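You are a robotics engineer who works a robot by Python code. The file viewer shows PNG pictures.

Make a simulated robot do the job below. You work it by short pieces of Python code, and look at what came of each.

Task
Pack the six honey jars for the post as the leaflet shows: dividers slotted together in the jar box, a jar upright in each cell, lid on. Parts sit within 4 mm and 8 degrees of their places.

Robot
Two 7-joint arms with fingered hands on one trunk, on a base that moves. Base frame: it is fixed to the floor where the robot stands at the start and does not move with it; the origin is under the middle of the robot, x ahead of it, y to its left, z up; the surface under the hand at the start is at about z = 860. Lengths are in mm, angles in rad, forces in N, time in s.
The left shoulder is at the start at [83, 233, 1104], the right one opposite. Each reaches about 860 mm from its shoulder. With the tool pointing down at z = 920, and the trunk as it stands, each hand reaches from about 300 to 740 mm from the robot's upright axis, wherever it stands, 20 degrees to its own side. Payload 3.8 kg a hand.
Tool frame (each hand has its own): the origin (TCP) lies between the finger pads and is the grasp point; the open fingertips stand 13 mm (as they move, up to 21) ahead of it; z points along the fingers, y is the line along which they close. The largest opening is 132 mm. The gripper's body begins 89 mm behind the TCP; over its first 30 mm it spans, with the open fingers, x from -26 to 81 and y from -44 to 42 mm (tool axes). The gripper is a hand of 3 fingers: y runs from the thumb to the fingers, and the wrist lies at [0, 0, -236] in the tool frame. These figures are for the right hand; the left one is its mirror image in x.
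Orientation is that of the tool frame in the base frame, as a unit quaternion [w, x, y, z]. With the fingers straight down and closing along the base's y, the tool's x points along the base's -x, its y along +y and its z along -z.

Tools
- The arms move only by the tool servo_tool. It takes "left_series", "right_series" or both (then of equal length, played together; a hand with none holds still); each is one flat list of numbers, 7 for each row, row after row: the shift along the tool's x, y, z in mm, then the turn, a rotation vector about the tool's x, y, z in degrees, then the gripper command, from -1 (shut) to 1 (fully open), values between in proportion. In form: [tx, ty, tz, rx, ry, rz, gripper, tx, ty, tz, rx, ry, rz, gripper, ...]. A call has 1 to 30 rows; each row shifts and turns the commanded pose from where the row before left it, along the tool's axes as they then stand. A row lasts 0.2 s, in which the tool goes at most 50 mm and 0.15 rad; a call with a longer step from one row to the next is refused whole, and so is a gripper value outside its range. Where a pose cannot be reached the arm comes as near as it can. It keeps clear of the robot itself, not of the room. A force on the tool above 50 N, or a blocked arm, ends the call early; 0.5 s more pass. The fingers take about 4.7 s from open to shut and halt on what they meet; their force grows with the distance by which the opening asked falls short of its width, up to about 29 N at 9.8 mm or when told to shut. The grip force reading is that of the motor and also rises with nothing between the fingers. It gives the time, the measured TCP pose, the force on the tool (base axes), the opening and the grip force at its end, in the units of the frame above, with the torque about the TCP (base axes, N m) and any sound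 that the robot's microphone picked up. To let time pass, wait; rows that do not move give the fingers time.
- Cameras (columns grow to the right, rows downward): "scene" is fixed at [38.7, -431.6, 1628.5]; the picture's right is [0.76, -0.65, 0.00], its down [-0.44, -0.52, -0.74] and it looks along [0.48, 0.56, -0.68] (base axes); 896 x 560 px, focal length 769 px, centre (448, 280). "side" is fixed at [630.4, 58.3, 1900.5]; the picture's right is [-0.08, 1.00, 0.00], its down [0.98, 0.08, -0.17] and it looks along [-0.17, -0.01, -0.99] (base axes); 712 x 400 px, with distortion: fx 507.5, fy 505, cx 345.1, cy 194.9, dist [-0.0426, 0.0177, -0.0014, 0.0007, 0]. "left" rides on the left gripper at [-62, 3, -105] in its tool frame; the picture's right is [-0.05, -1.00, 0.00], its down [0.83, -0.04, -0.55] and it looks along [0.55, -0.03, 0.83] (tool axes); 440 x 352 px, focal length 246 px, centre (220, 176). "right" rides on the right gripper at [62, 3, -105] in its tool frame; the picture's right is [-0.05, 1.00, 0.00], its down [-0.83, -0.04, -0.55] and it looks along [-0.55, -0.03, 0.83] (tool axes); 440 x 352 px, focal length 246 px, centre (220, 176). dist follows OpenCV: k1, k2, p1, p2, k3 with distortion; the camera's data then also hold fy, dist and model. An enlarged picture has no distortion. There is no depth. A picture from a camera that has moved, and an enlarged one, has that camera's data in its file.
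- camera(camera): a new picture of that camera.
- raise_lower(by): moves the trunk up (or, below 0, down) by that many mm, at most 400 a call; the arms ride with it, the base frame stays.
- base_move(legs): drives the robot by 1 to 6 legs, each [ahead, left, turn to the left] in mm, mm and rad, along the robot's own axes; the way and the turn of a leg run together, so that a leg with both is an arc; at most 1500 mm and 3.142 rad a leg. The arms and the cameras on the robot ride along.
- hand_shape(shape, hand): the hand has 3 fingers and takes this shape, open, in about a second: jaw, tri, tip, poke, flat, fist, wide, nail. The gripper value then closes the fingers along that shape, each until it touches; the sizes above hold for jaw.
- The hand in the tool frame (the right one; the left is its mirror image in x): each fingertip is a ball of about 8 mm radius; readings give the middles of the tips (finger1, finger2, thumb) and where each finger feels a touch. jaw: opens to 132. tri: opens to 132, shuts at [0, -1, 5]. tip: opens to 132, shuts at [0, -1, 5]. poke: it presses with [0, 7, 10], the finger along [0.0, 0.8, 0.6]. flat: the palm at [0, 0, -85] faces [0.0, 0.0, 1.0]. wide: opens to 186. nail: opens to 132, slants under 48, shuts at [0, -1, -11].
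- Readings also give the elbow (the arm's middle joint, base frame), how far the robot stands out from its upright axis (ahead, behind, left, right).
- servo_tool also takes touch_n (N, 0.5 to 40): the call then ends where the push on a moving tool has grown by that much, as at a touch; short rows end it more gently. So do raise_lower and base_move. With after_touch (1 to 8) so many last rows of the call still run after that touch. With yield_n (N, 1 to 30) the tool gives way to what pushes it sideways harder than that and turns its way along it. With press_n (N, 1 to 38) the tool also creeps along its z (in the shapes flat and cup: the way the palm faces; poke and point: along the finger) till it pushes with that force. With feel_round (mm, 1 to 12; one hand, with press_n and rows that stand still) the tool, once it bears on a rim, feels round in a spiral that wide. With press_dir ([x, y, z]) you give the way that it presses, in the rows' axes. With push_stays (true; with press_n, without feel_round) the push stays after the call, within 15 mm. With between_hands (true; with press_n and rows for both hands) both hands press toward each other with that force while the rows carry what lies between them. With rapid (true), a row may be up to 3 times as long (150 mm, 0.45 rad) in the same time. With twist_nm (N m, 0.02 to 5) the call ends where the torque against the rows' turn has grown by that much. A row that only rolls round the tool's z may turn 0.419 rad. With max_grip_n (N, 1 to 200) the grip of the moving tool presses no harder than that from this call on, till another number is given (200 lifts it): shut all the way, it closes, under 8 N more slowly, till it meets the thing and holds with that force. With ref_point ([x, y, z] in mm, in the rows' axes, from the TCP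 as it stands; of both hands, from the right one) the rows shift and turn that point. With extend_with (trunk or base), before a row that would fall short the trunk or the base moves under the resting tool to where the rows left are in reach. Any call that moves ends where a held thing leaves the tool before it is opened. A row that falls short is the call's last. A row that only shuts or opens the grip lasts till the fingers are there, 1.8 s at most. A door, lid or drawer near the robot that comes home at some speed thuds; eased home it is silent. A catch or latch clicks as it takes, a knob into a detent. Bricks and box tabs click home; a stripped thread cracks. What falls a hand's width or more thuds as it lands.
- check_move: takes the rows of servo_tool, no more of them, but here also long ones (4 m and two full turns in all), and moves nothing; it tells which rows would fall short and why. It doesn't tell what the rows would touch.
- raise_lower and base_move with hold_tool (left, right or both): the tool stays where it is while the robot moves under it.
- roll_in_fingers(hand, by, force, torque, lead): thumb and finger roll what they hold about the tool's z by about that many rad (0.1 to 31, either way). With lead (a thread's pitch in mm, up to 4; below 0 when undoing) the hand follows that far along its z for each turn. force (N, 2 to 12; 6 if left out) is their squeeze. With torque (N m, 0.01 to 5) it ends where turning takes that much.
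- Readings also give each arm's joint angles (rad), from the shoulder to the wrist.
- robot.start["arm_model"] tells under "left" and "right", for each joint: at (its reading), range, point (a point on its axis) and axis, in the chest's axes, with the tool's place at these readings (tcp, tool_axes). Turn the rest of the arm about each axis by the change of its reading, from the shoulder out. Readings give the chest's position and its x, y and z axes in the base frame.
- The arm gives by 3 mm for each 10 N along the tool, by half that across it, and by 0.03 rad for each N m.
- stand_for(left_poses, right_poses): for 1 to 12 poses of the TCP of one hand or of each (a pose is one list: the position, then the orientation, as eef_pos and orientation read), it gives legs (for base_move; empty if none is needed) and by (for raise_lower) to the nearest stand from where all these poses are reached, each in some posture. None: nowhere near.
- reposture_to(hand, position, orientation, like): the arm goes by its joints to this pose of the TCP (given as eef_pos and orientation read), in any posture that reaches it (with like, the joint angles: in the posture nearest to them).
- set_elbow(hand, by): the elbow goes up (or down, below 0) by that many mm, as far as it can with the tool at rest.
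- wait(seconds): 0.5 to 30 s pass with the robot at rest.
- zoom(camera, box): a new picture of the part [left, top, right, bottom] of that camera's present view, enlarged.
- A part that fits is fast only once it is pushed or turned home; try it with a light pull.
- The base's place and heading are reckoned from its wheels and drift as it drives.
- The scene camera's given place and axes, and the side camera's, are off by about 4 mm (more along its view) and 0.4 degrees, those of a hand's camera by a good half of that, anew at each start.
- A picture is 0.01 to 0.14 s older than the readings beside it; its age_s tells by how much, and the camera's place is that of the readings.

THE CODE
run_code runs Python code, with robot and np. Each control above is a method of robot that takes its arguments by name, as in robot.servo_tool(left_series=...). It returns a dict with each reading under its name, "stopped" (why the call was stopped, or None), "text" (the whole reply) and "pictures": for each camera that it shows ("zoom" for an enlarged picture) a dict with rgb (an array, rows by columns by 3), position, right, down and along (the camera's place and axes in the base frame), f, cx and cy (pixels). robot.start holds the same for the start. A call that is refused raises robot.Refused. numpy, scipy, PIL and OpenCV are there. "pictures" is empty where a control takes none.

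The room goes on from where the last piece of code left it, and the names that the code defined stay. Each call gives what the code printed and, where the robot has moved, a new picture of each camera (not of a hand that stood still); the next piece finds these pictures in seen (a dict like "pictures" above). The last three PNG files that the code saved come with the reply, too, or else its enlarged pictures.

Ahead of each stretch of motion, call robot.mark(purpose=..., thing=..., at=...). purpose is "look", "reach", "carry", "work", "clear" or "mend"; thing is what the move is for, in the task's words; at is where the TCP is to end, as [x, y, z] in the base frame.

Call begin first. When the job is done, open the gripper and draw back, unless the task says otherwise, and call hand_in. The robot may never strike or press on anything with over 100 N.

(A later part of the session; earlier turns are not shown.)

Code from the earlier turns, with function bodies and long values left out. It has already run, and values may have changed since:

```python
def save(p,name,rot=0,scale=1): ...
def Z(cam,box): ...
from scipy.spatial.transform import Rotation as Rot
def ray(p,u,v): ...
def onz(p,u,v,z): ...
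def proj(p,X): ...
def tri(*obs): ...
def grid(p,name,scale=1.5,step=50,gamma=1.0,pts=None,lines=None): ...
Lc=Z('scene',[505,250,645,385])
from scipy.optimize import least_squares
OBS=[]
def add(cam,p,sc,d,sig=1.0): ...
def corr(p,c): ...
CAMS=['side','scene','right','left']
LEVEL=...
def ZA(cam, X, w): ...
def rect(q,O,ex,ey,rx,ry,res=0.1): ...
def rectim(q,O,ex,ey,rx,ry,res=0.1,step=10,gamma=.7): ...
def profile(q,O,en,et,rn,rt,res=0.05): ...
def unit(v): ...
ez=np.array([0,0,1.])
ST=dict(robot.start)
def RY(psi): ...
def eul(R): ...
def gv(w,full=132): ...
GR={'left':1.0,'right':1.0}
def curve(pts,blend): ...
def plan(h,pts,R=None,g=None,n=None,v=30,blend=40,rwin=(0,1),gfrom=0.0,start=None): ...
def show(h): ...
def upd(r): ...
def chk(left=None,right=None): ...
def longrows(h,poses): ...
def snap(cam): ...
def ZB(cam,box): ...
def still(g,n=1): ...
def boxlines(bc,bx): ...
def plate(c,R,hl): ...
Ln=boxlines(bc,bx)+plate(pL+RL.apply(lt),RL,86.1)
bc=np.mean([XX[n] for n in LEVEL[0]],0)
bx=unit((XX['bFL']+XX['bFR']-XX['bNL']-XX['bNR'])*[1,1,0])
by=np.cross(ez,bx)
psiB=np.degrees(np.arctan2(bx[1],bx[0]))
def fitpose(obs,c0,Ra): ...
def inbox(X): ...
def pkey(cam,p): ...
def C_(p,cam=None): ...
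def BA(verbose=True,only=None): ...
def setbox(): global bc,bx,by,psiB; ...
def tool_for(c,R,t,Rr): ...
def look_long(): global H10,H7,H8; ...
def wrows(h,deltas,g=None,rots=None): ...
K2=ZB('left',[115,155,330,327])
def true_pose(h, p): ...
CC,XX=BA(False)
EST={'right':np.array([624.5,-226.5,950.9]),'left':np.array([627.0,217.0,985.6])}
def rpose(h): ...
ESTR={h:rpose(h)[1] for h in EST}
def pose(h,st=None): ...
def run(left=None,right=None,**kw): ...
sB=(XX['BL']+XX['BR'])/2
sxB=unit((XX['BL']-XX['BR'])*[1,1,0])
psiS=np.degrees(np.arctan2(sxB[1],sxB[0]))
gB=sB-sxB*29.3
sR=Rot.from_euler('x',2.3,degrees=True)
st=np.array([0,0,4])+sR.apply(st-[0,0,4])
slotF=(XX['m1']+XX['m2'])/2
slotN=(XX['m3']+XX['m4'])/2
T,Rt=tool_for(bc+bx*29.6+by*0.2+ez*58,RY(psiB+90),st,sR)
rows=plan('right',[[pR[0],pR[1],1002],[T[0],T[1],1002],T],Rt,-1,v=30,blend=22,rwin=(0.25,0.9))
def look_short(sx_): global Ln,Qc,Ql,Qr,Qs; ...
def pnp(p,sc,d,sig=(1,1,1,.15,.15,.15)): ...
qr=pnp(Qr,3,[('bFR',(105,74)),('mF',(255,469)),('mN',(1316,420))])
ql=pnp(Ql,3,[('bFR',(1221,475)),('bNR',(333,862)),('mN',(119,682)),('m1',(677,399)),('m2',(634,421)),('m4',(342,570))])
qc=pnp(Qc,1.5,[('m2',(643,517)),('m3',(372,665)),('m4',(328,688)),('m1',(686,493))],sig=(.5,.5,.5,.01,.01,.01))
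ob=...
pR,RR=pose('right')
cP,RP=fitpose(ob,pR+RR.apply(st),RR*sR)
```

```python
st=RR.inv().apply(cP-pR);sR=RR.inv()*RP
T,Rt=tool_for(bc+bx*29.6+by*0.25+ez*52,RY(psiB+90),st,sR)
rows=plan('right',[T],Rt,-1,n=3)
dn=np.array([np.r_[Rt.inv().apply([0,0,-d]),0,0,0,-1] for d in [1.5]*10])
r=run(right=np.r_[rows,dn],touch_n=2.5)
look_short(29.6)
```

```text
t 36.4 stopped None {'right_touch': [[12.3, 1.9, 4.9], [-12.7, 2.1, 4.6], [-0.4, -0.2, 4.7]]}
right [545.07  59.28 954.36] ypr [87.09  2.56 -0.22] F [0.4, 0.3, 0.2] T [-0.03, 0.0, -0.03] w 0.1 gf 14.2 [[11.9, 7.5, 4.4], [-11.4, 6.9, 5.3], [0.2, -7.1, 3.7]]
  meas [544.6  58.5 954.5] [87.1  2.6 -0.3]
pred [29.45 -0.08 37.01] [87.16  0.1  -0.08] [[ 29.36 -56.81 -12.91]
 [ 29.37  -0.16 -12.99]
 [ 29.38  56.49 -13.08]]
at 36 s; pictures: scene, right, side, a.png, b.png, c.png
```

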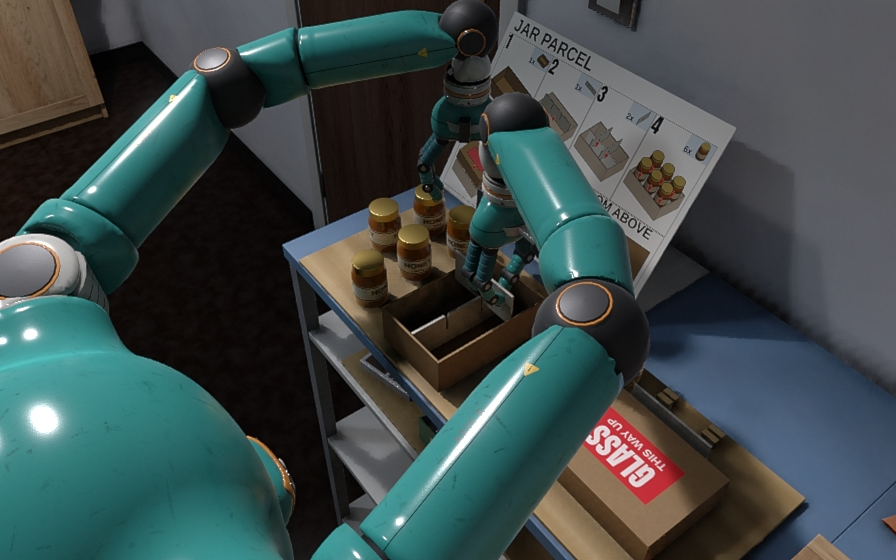

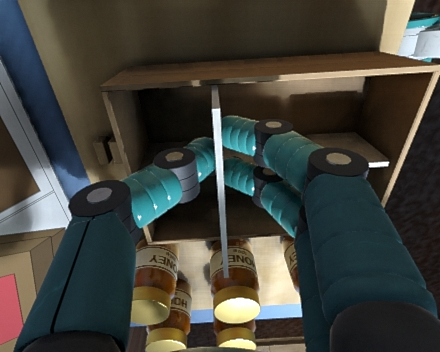

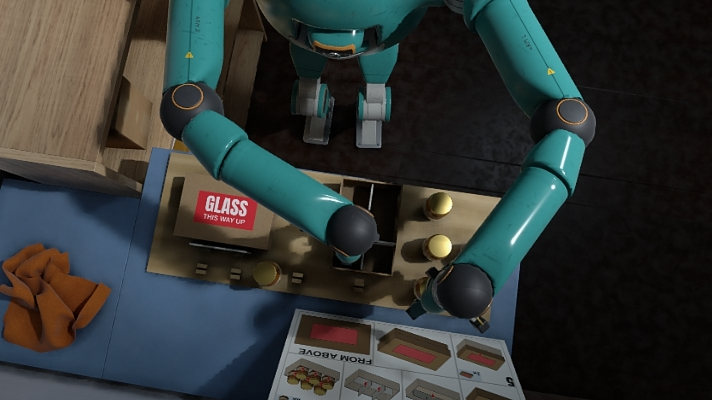

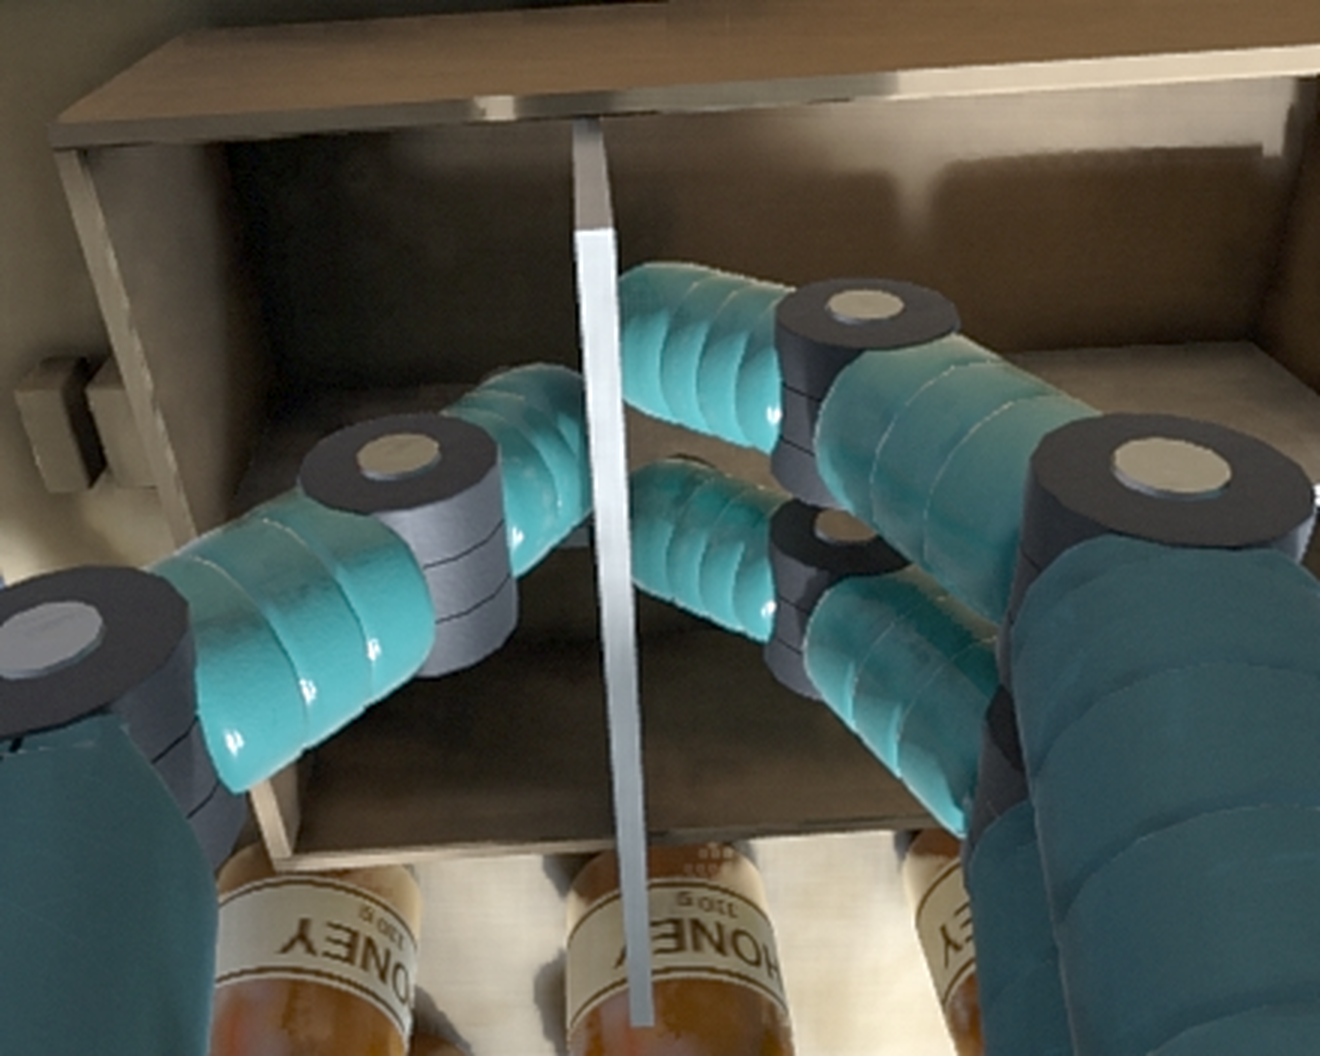

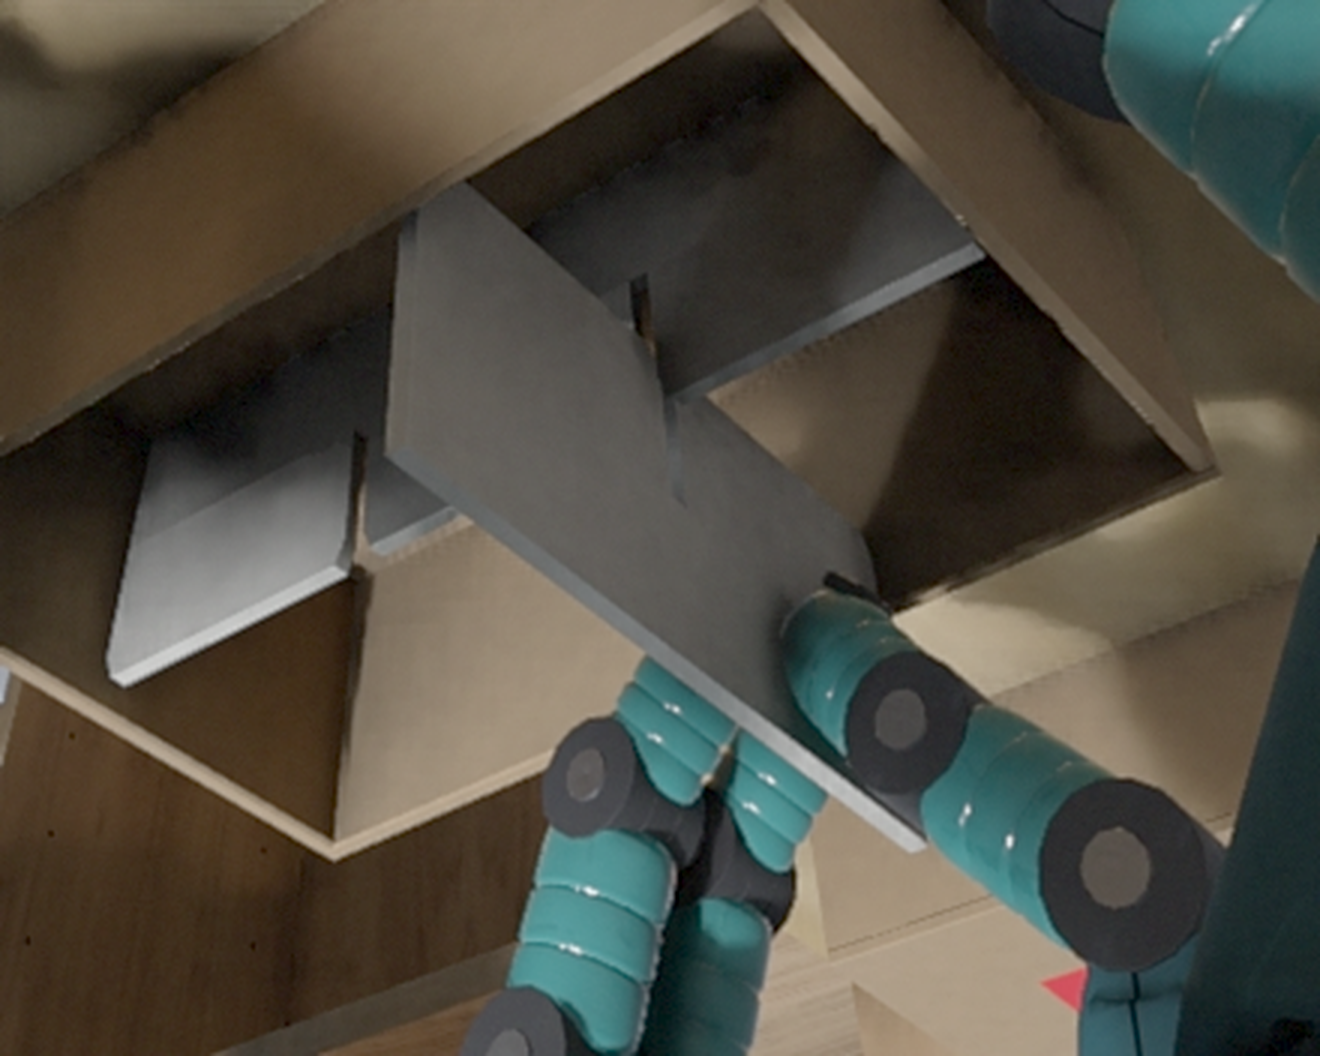

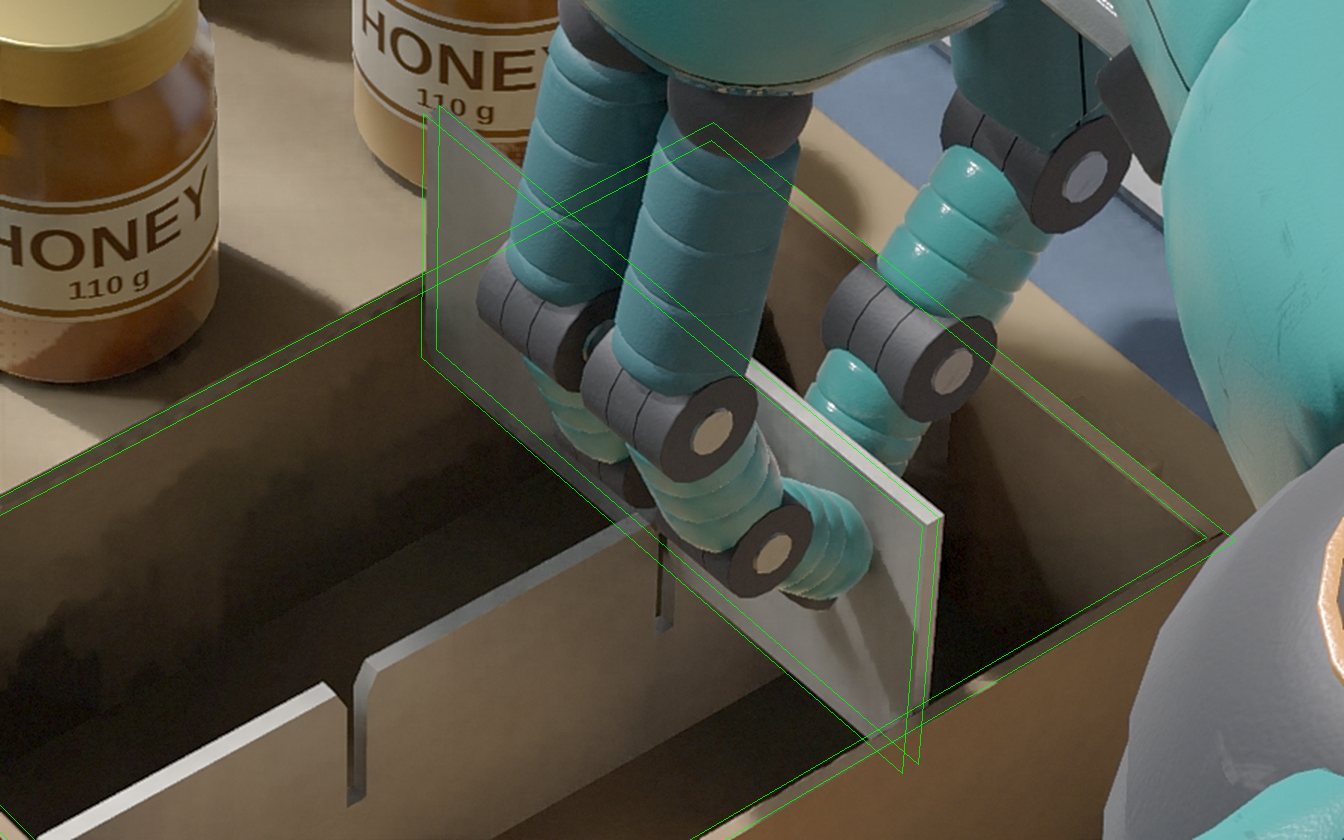

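```python
dz=[3,4,4,3]+[1.5]*5+[3,4,4,3,2]+[1]*7
r=run(right=wrows('right',[[0,0,-d] for d in dz]),touch_n=3.5)
look_short(29.6)
```

```text
t 41.0 stopped stopped in row 20 (right hand): the force on the tool changed by as much as was asked; the commanded pose now lies on the row's line, as far along as the tool got {'right_touch': [[12.0, 2.1, 3.8], [-12.6, 1.9, 4.2], [0.1, -1.0, 3.8]]}
  dead-reckoned [545.1  59.3 909.9] measured [544.7  58.6 913.8]
right [544.96  59.09 913.78] ypr [87.17  2.44 -0.26] F [1.0, -0.7, 0.9] T [-0.02, 0.0, -0.03] w 0.1 gf 14.1 [[11.9, 7.5, 4.4], [-11.4, 6.9, 5.3], [0.2, -7.1, 3.7]]
  meas [544.7  58.6 913.8] [87.2  2.4 -0.3]
pred [29.29 -0.27 -3.59] [87.23 -0.02 -0.12] [[ 29.38 -57.03 -53.47]
 [ 29.31  -0.38 -53.59]
 [ 29.25  56.27 -53.7 ]]
at 41 s; pictures: scene, right, side, a.png, b.png, c.png
```

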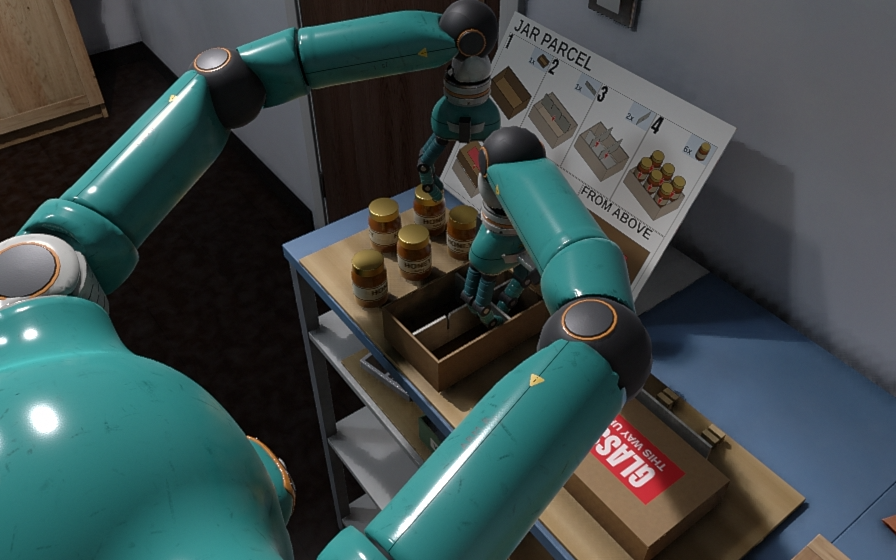

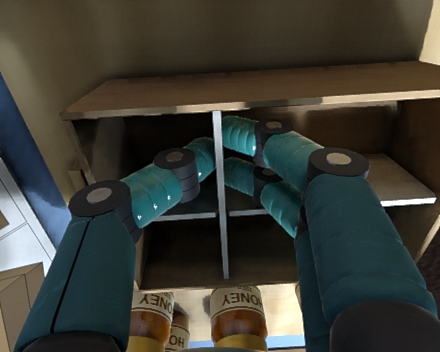

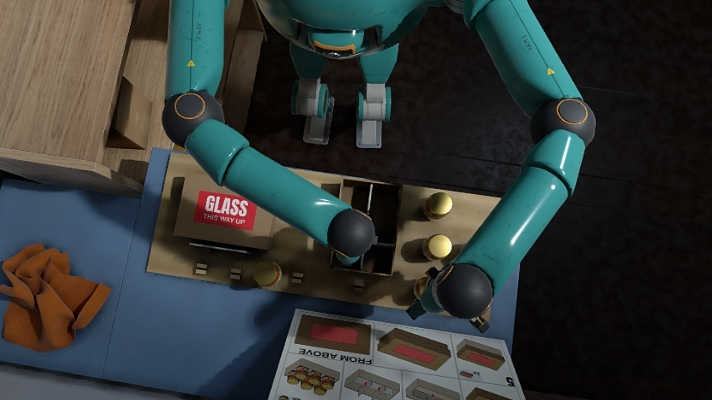

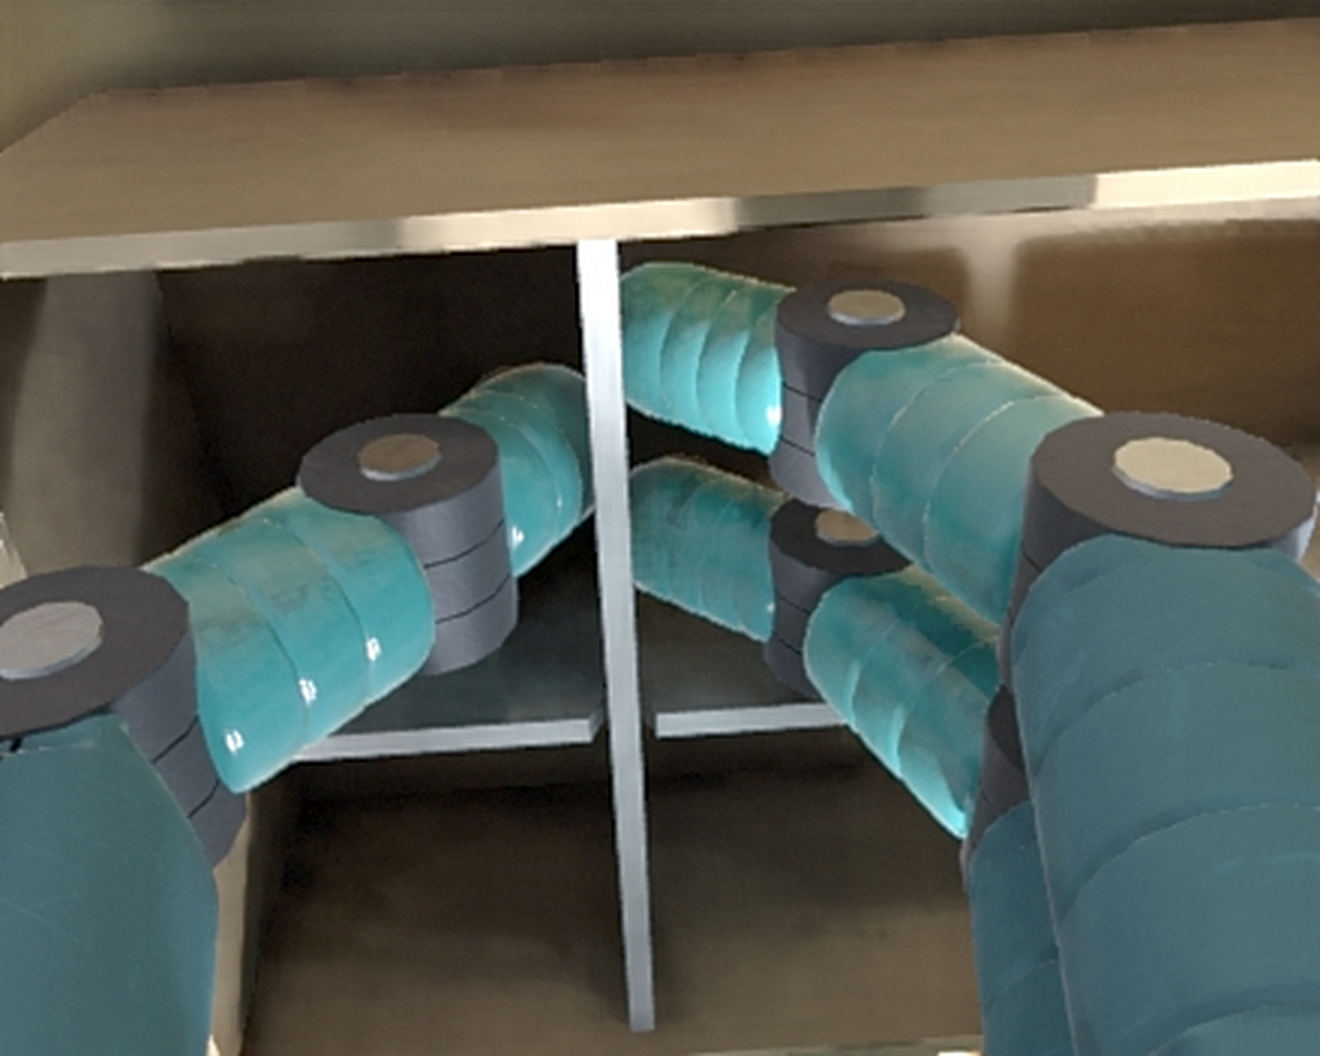

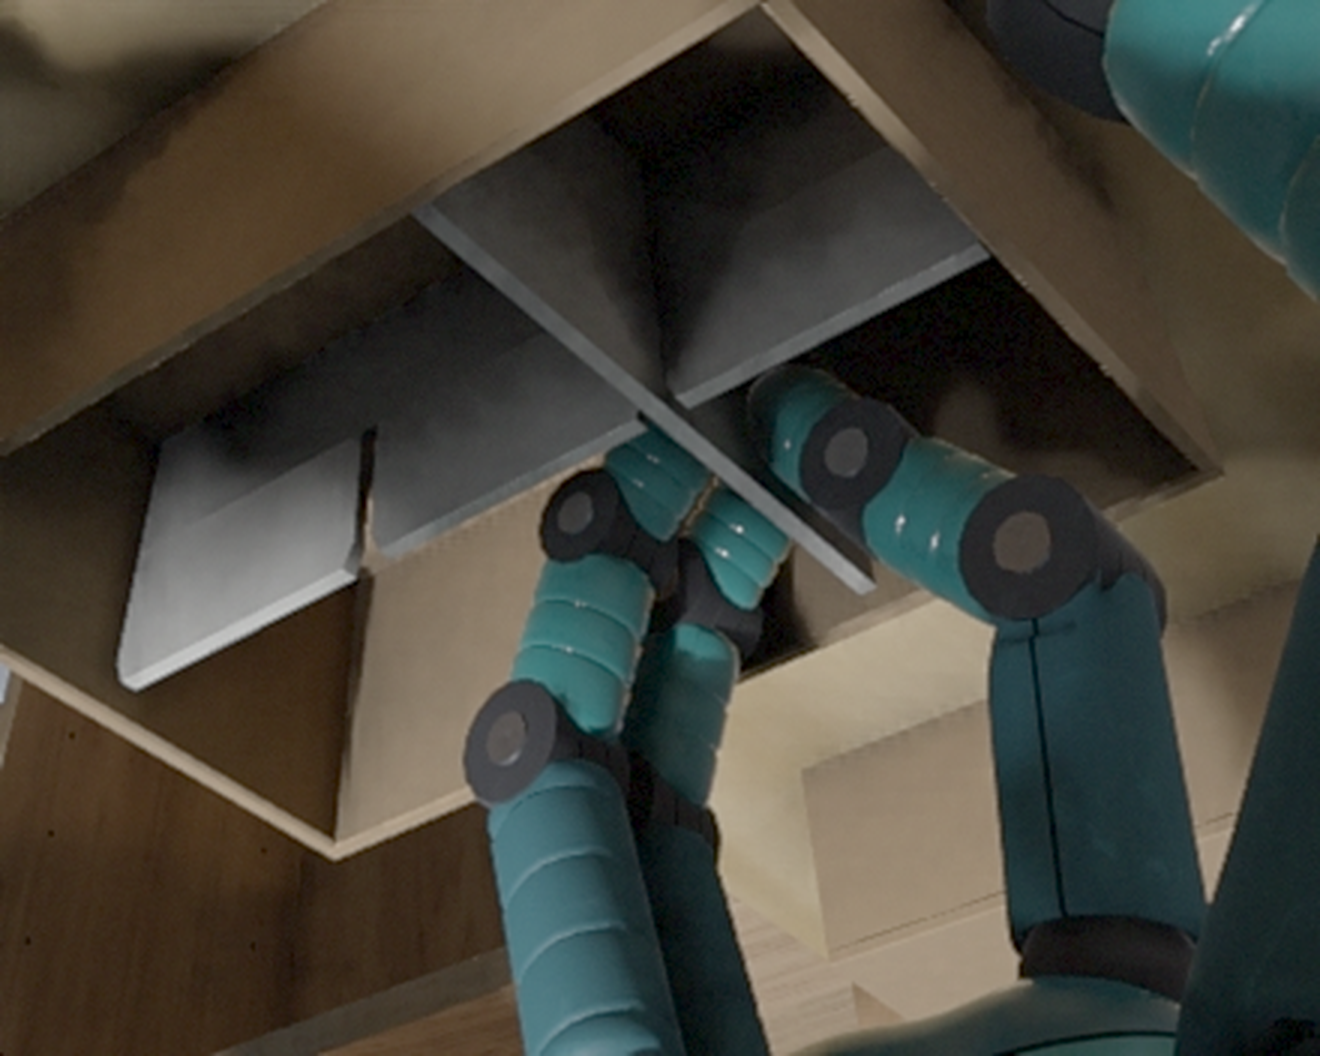

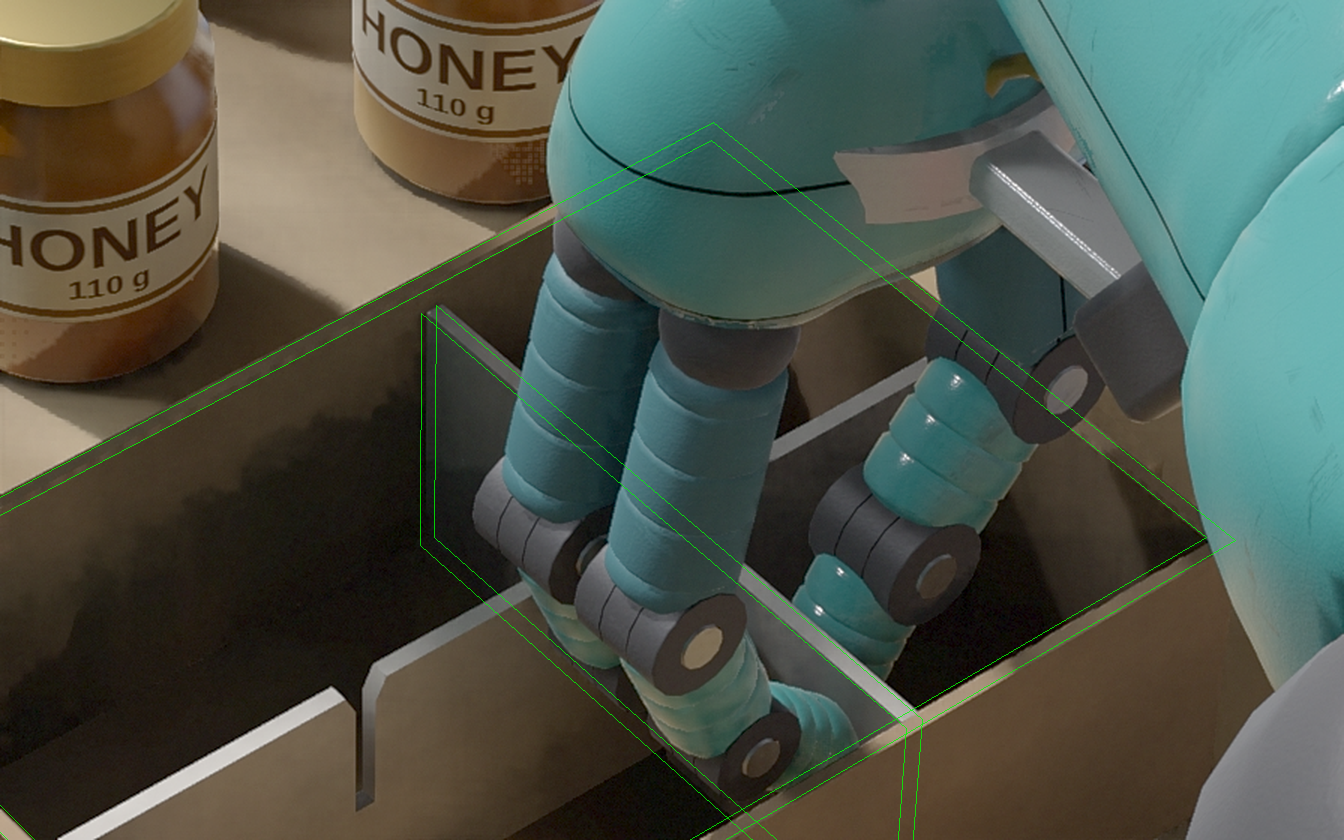

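```python
pL,RL=pose('left')
Q=ZA('scene',pL+[0,0,20],75)
rectim(C_(Q),pL,-RL.apply([0,1,0]),RL.apply([0,0,1]),(-75,75),(-65,30),0.11,gamma=.55).save('a.png')
p0=np.array([404.4,-169.9,1204.6]);Ra=RY(0)
rectim(C_(Lc,'scene'),p0,-Ra.apply([0,1,0]),Ra.apply([0,0,1]),(45,105),(-60,25),0.1,gamma=.55).save('b.png')
```

```text
at 41 s; pictures: a.png, b.png
```

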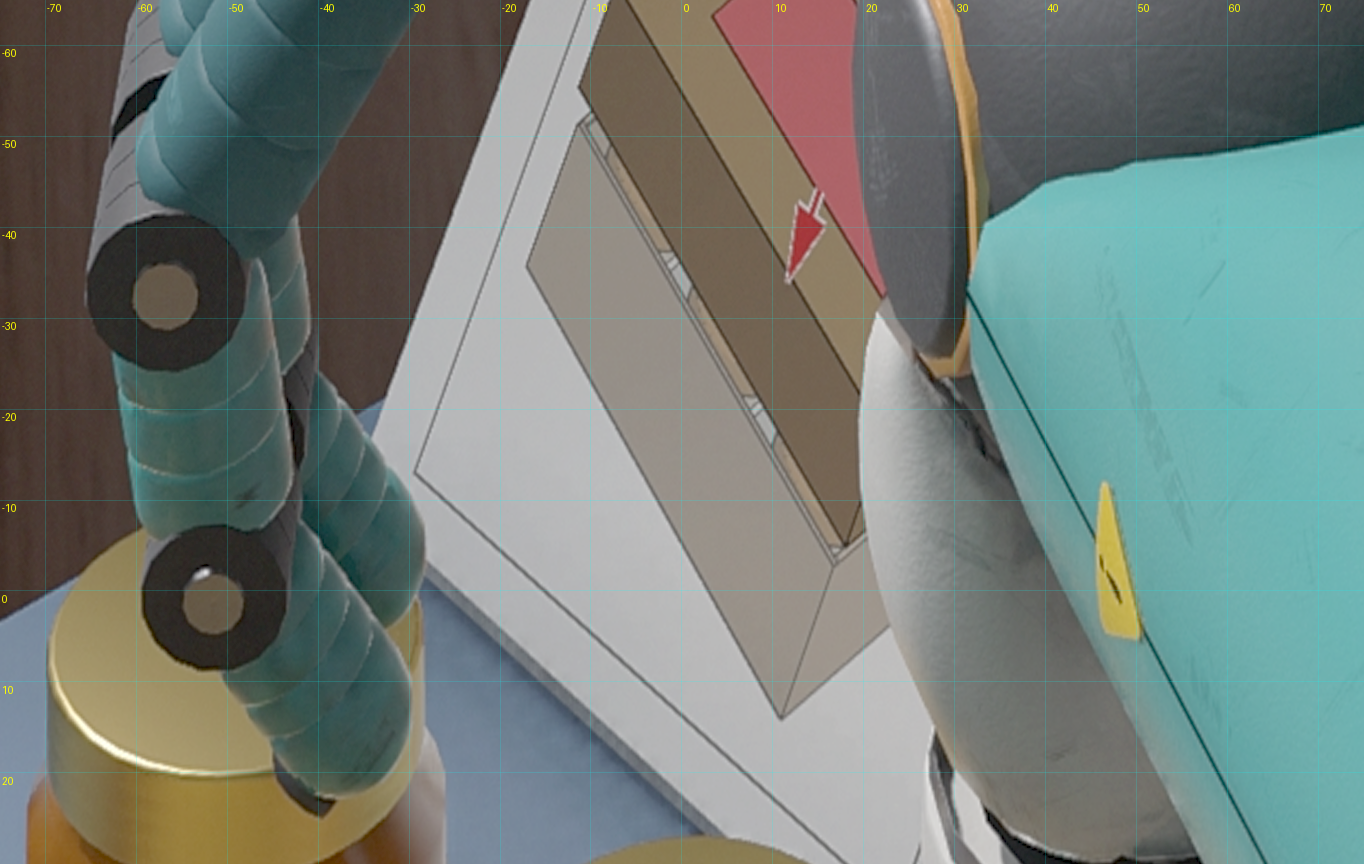

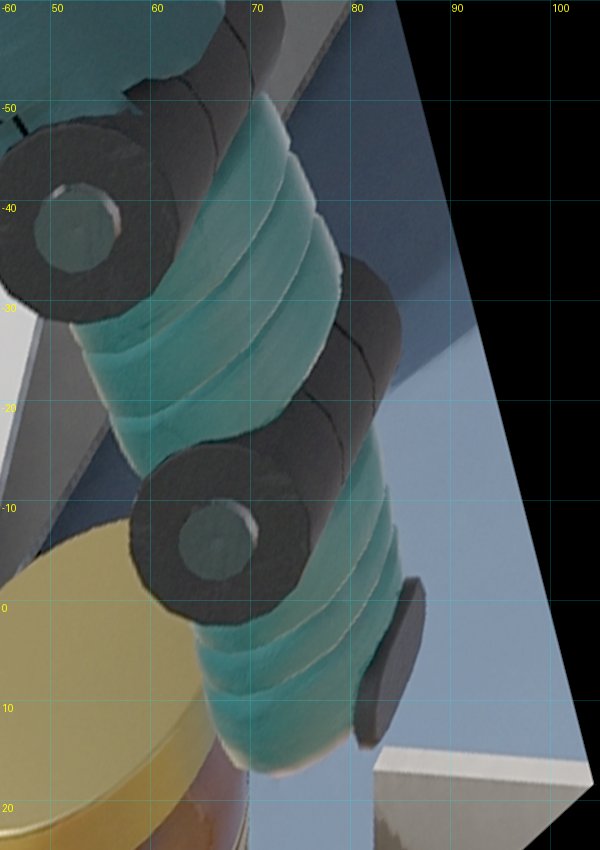

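```python
robot.mark(purpose='clear',thing='short divider',at=[545.0,59.0,965.0])
r=run(right=np.r_[still(gv(16)),wrows('right',[[0,0,6],[0,0,12],[0,0,16]],g=gv(16))])
dc=np.mean([XX[n] for n in ['dNR','dNL','dFL','dFR']],0);dx=unit((XX['dFL']+XX['dFR']-XX['dNL']-XX['dNR'])*[1,1,0]);print(dc,dx)
Rd=Rot.from_euler('y',3,degrees=True)*RY(86.2)
Td=dc.copy();Td[2]=929
robot.mark(purpose='reach',thing='lid',at=[float(Td[0]),float(Td[1]),926.0])
pR,RR=pose('right')
r=run(right=plan('right',[[pR[0],pR[1],975],[Td[0],Td[1],970],Td],Rd,gv(72),v=35,blend=30))
```

```text
t 43.1 stopped None {}
right [544.65  58.97 947.61] ypr [87.17  2.44 -0.26] F [-0.1, 0.0, -0.4] T [0.03, 0.0, -0.02] w 15.4 gf 0.1 [[11.9, 15.8, 4.7], [-12.1, 15.8, 4.8], [-0.8, -17.0, 4.4]]
  meas [543.9  58.7 947.2] [87.2  2.4 -0.3]
[ 506.1 -189.7  911.6] [ 1.  -0.1  0. ]
t 46.0 stopped None {}
right [ 505.83 -189.66  929.11] ypr [86.19  3.16  0.19] F [-0.9, 0.1, -0.7] T [0.0, 0.01, 0.03] w 71.5 gf 0.0 [[11.8, 44.4, 4.9], [-11.8, 43.7, 4.5], [-0.1, -44.4, 3.5]]
  meas [ 505.3 -189.5  929.4] [86.2  3.2  0.3]
at 46 s; pictures: scene, right, side
```

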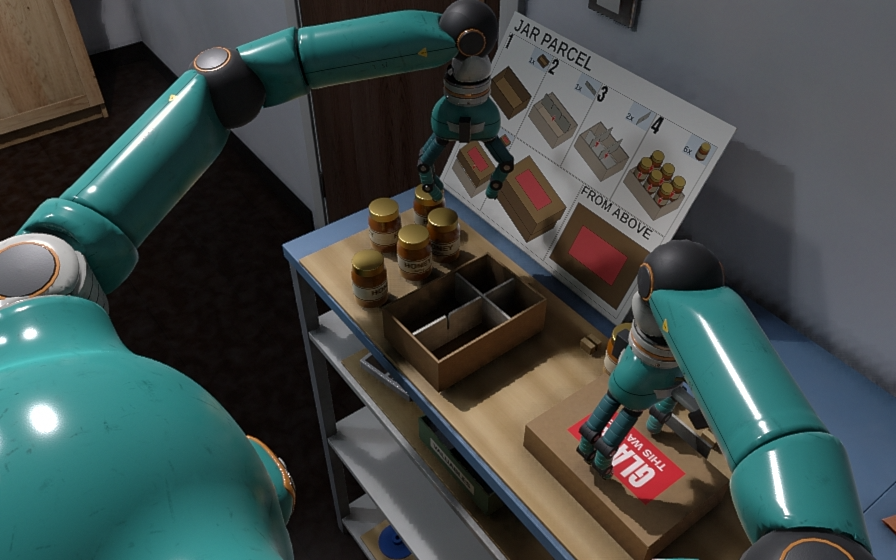

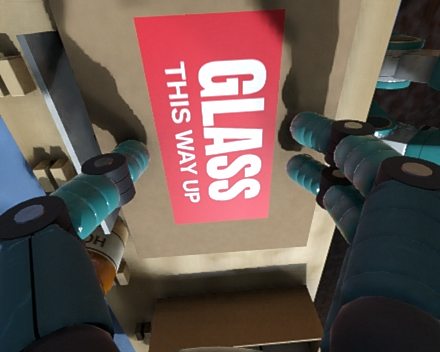

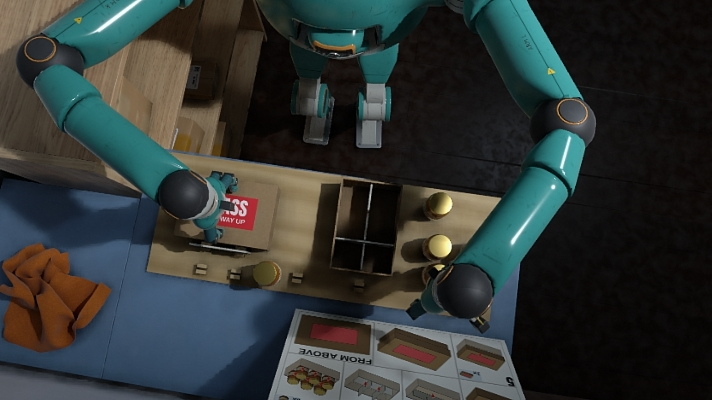

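```python
for c in CAMS: snap(c)
print(ST['left_eef_pos'],ST['left_force'])
Q1=ZB('left',[0,0,440,352]);grid(C_(Q1),'a.png',3,pts=[XX['j%d'%i] for i in range(1,7)]+[XX[n] for n in LEVEL[0]],gamma=.8,step=0)
Q2=ZB('scene',[330,170,570,390]);grid(C_(Q2),'b.png',1.5,pts=[XX['j%d'%i] for i in range(1,7)],lines=boxlines(bc,bx),gamma=.7,step=0)
Q3=ZB('side',[320,170,520,310]);grid(C_(Q3),'c.png',1.8,pts=[XX['j%d'%i] for i in range(1,7)],lines=boxlines(bc,bx),gamma=.7,step=0)
```

```text
[626.6, 217.2, 985.8] [0.8, -0.3, -0.9]
at 46 s; pictures: a.png, b.png, c.png
```

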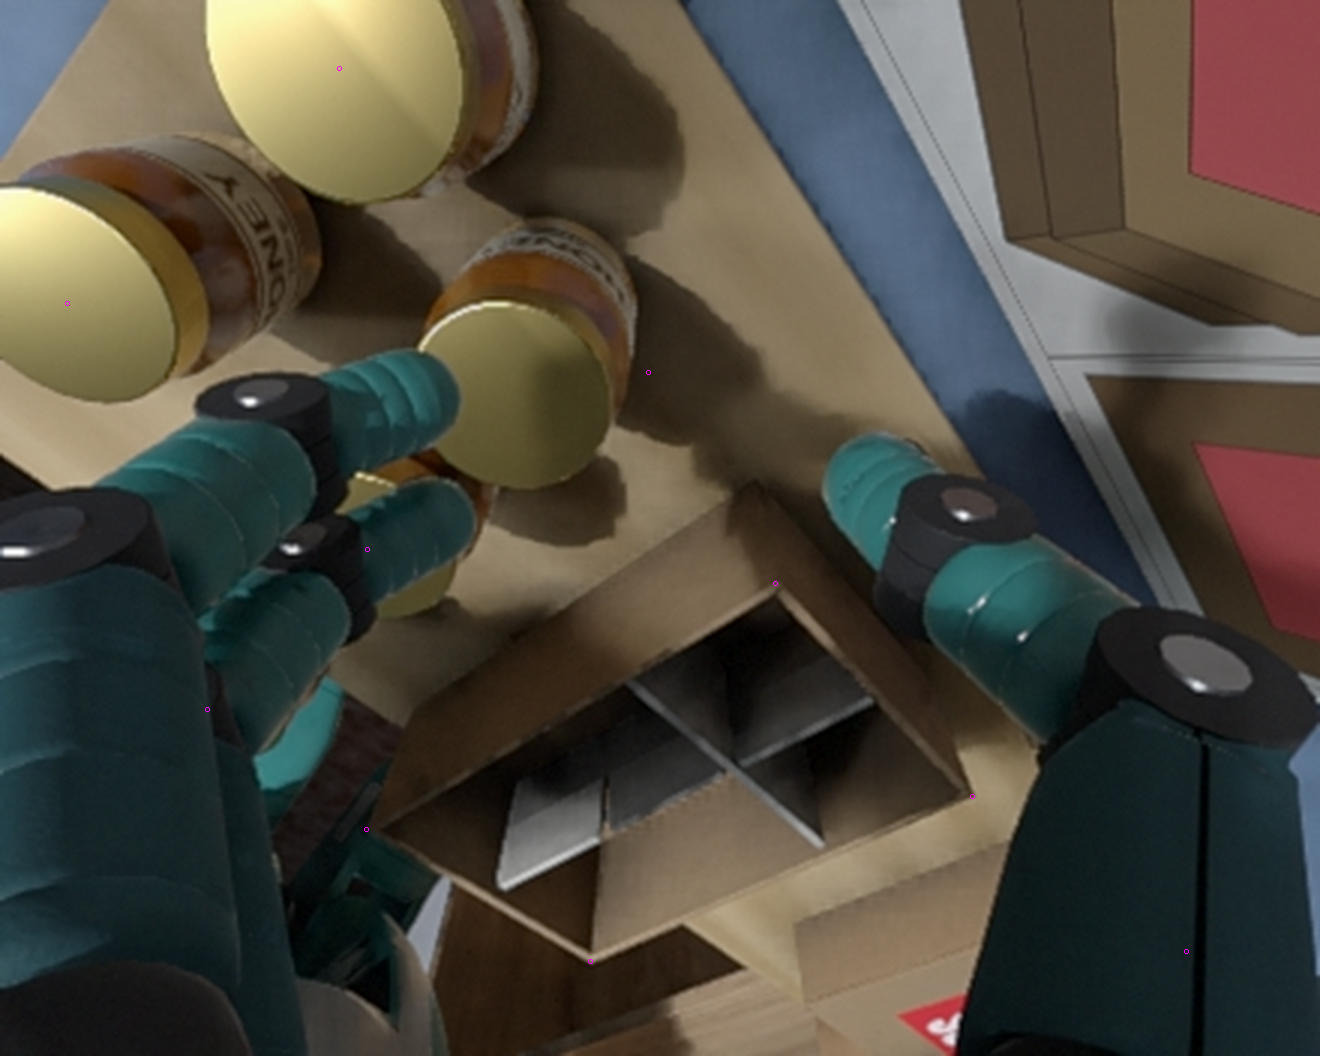

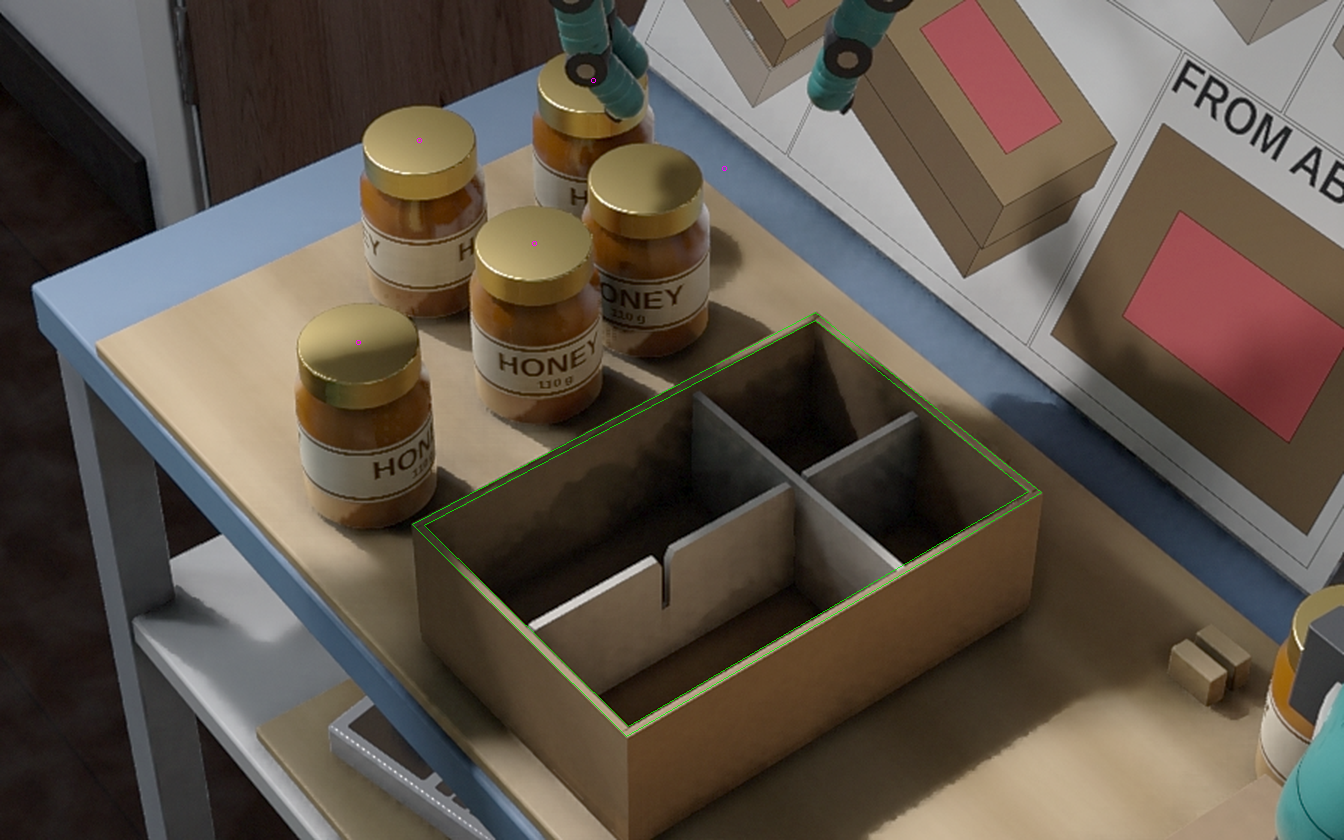

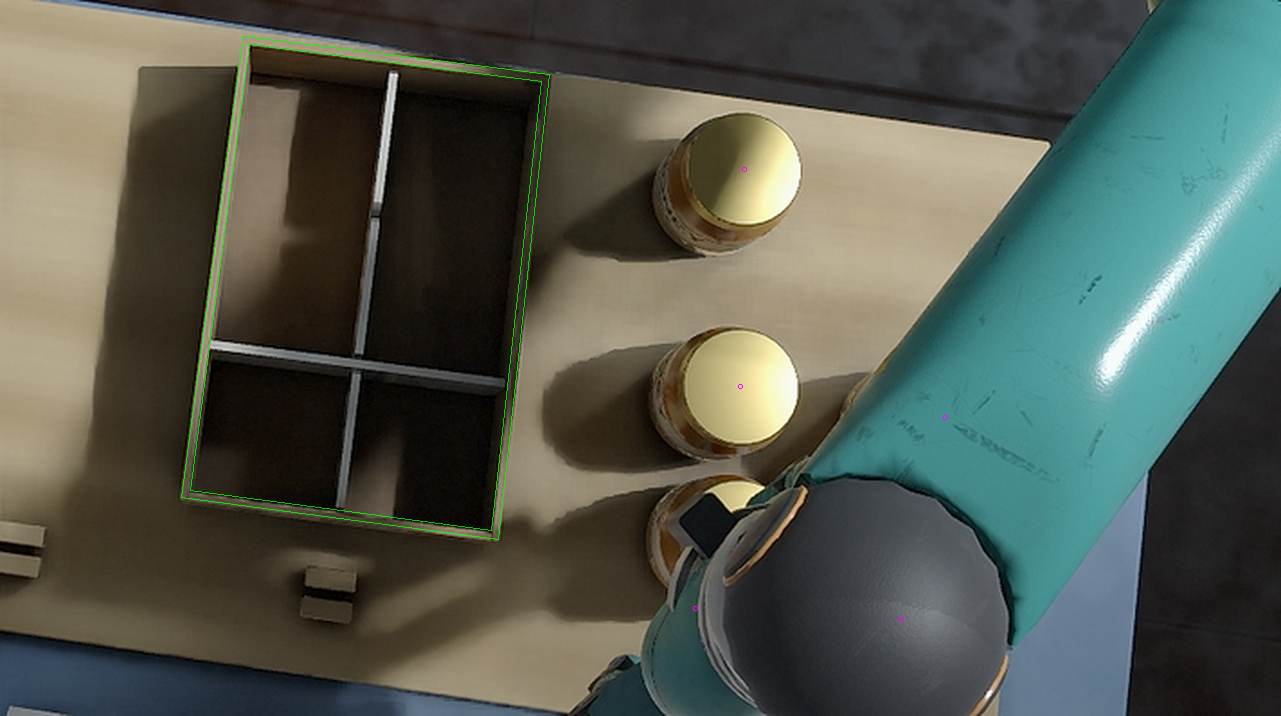

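```python
pR,RR=pose('right')
robot.mark(purpose='work',thing='lid',at=[float(pR[0]-26),float(pR[1]+2),925.0])
r=run(right=wrows('right',[[0,0,-1.5]]*5),touch_n=3)
r=run(right=wrows('right',[[0,0,0]]+[-dx*d for d in (2,4,5,5,5,4,2)]),press_n=5)
for c in CAMS: snap(c)
Q2=ZB('scene',[510,365,750,560]);grid(C_(Q2),'b.png',1.5,pts=[XX[n] for n in LEVEL[3]],gamma=.7,step=0)
```

```text
t 47.2 stopped stopped in row 4 (right hand): the force on the tool changed by as much as was asked; the commanded pose now lies on the row's line, as far along as the tool got {'right_touch': [None, None, [1.3, -49.7, 13.9]]}
  dead-reckoned [ 505.8 -189.7  921.6] measured [ 506.2 -190.1  927.9]
right [ 505.94 -189.8   927.88] ypr [86.02  3.07  0.27] F [0.3, 0.6, 0.2] T [-0.03, -0.02, 0.03] w 71.6 gf 0.0 [[11.8, 44.4, 4.9], [-11.8, 43.7, 4.5], [-0.1, -44.4, 3.5]]
  meas [ 506.2 -190.1  927.9] [86.   3.1  0.3]
t 49.3 stopped None {'right_touch': [None, None, [1.0, -50.0, 12.8]]}
  dead-reckoned [ 479.  -187.8  927.9] measured [ 480.1 -188.4  927. ]
right [ 479.33 -188.01  927.02] ypr [86.18  2.58  0.41] F [1.1, 0.3, 4.7] T [0.0, -0.3, 0.03] w 70.6 gf 0.0 [[11.8, 44.4, 4.9], [-11.8, 43.7, 4.5], [-0.1, -44.4, 3.5]]
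  meas [ 480.1 -188.4  927. ] [86.2  2.6  0.4]
at 49 s; pictures: scene, right, side, b.png
```

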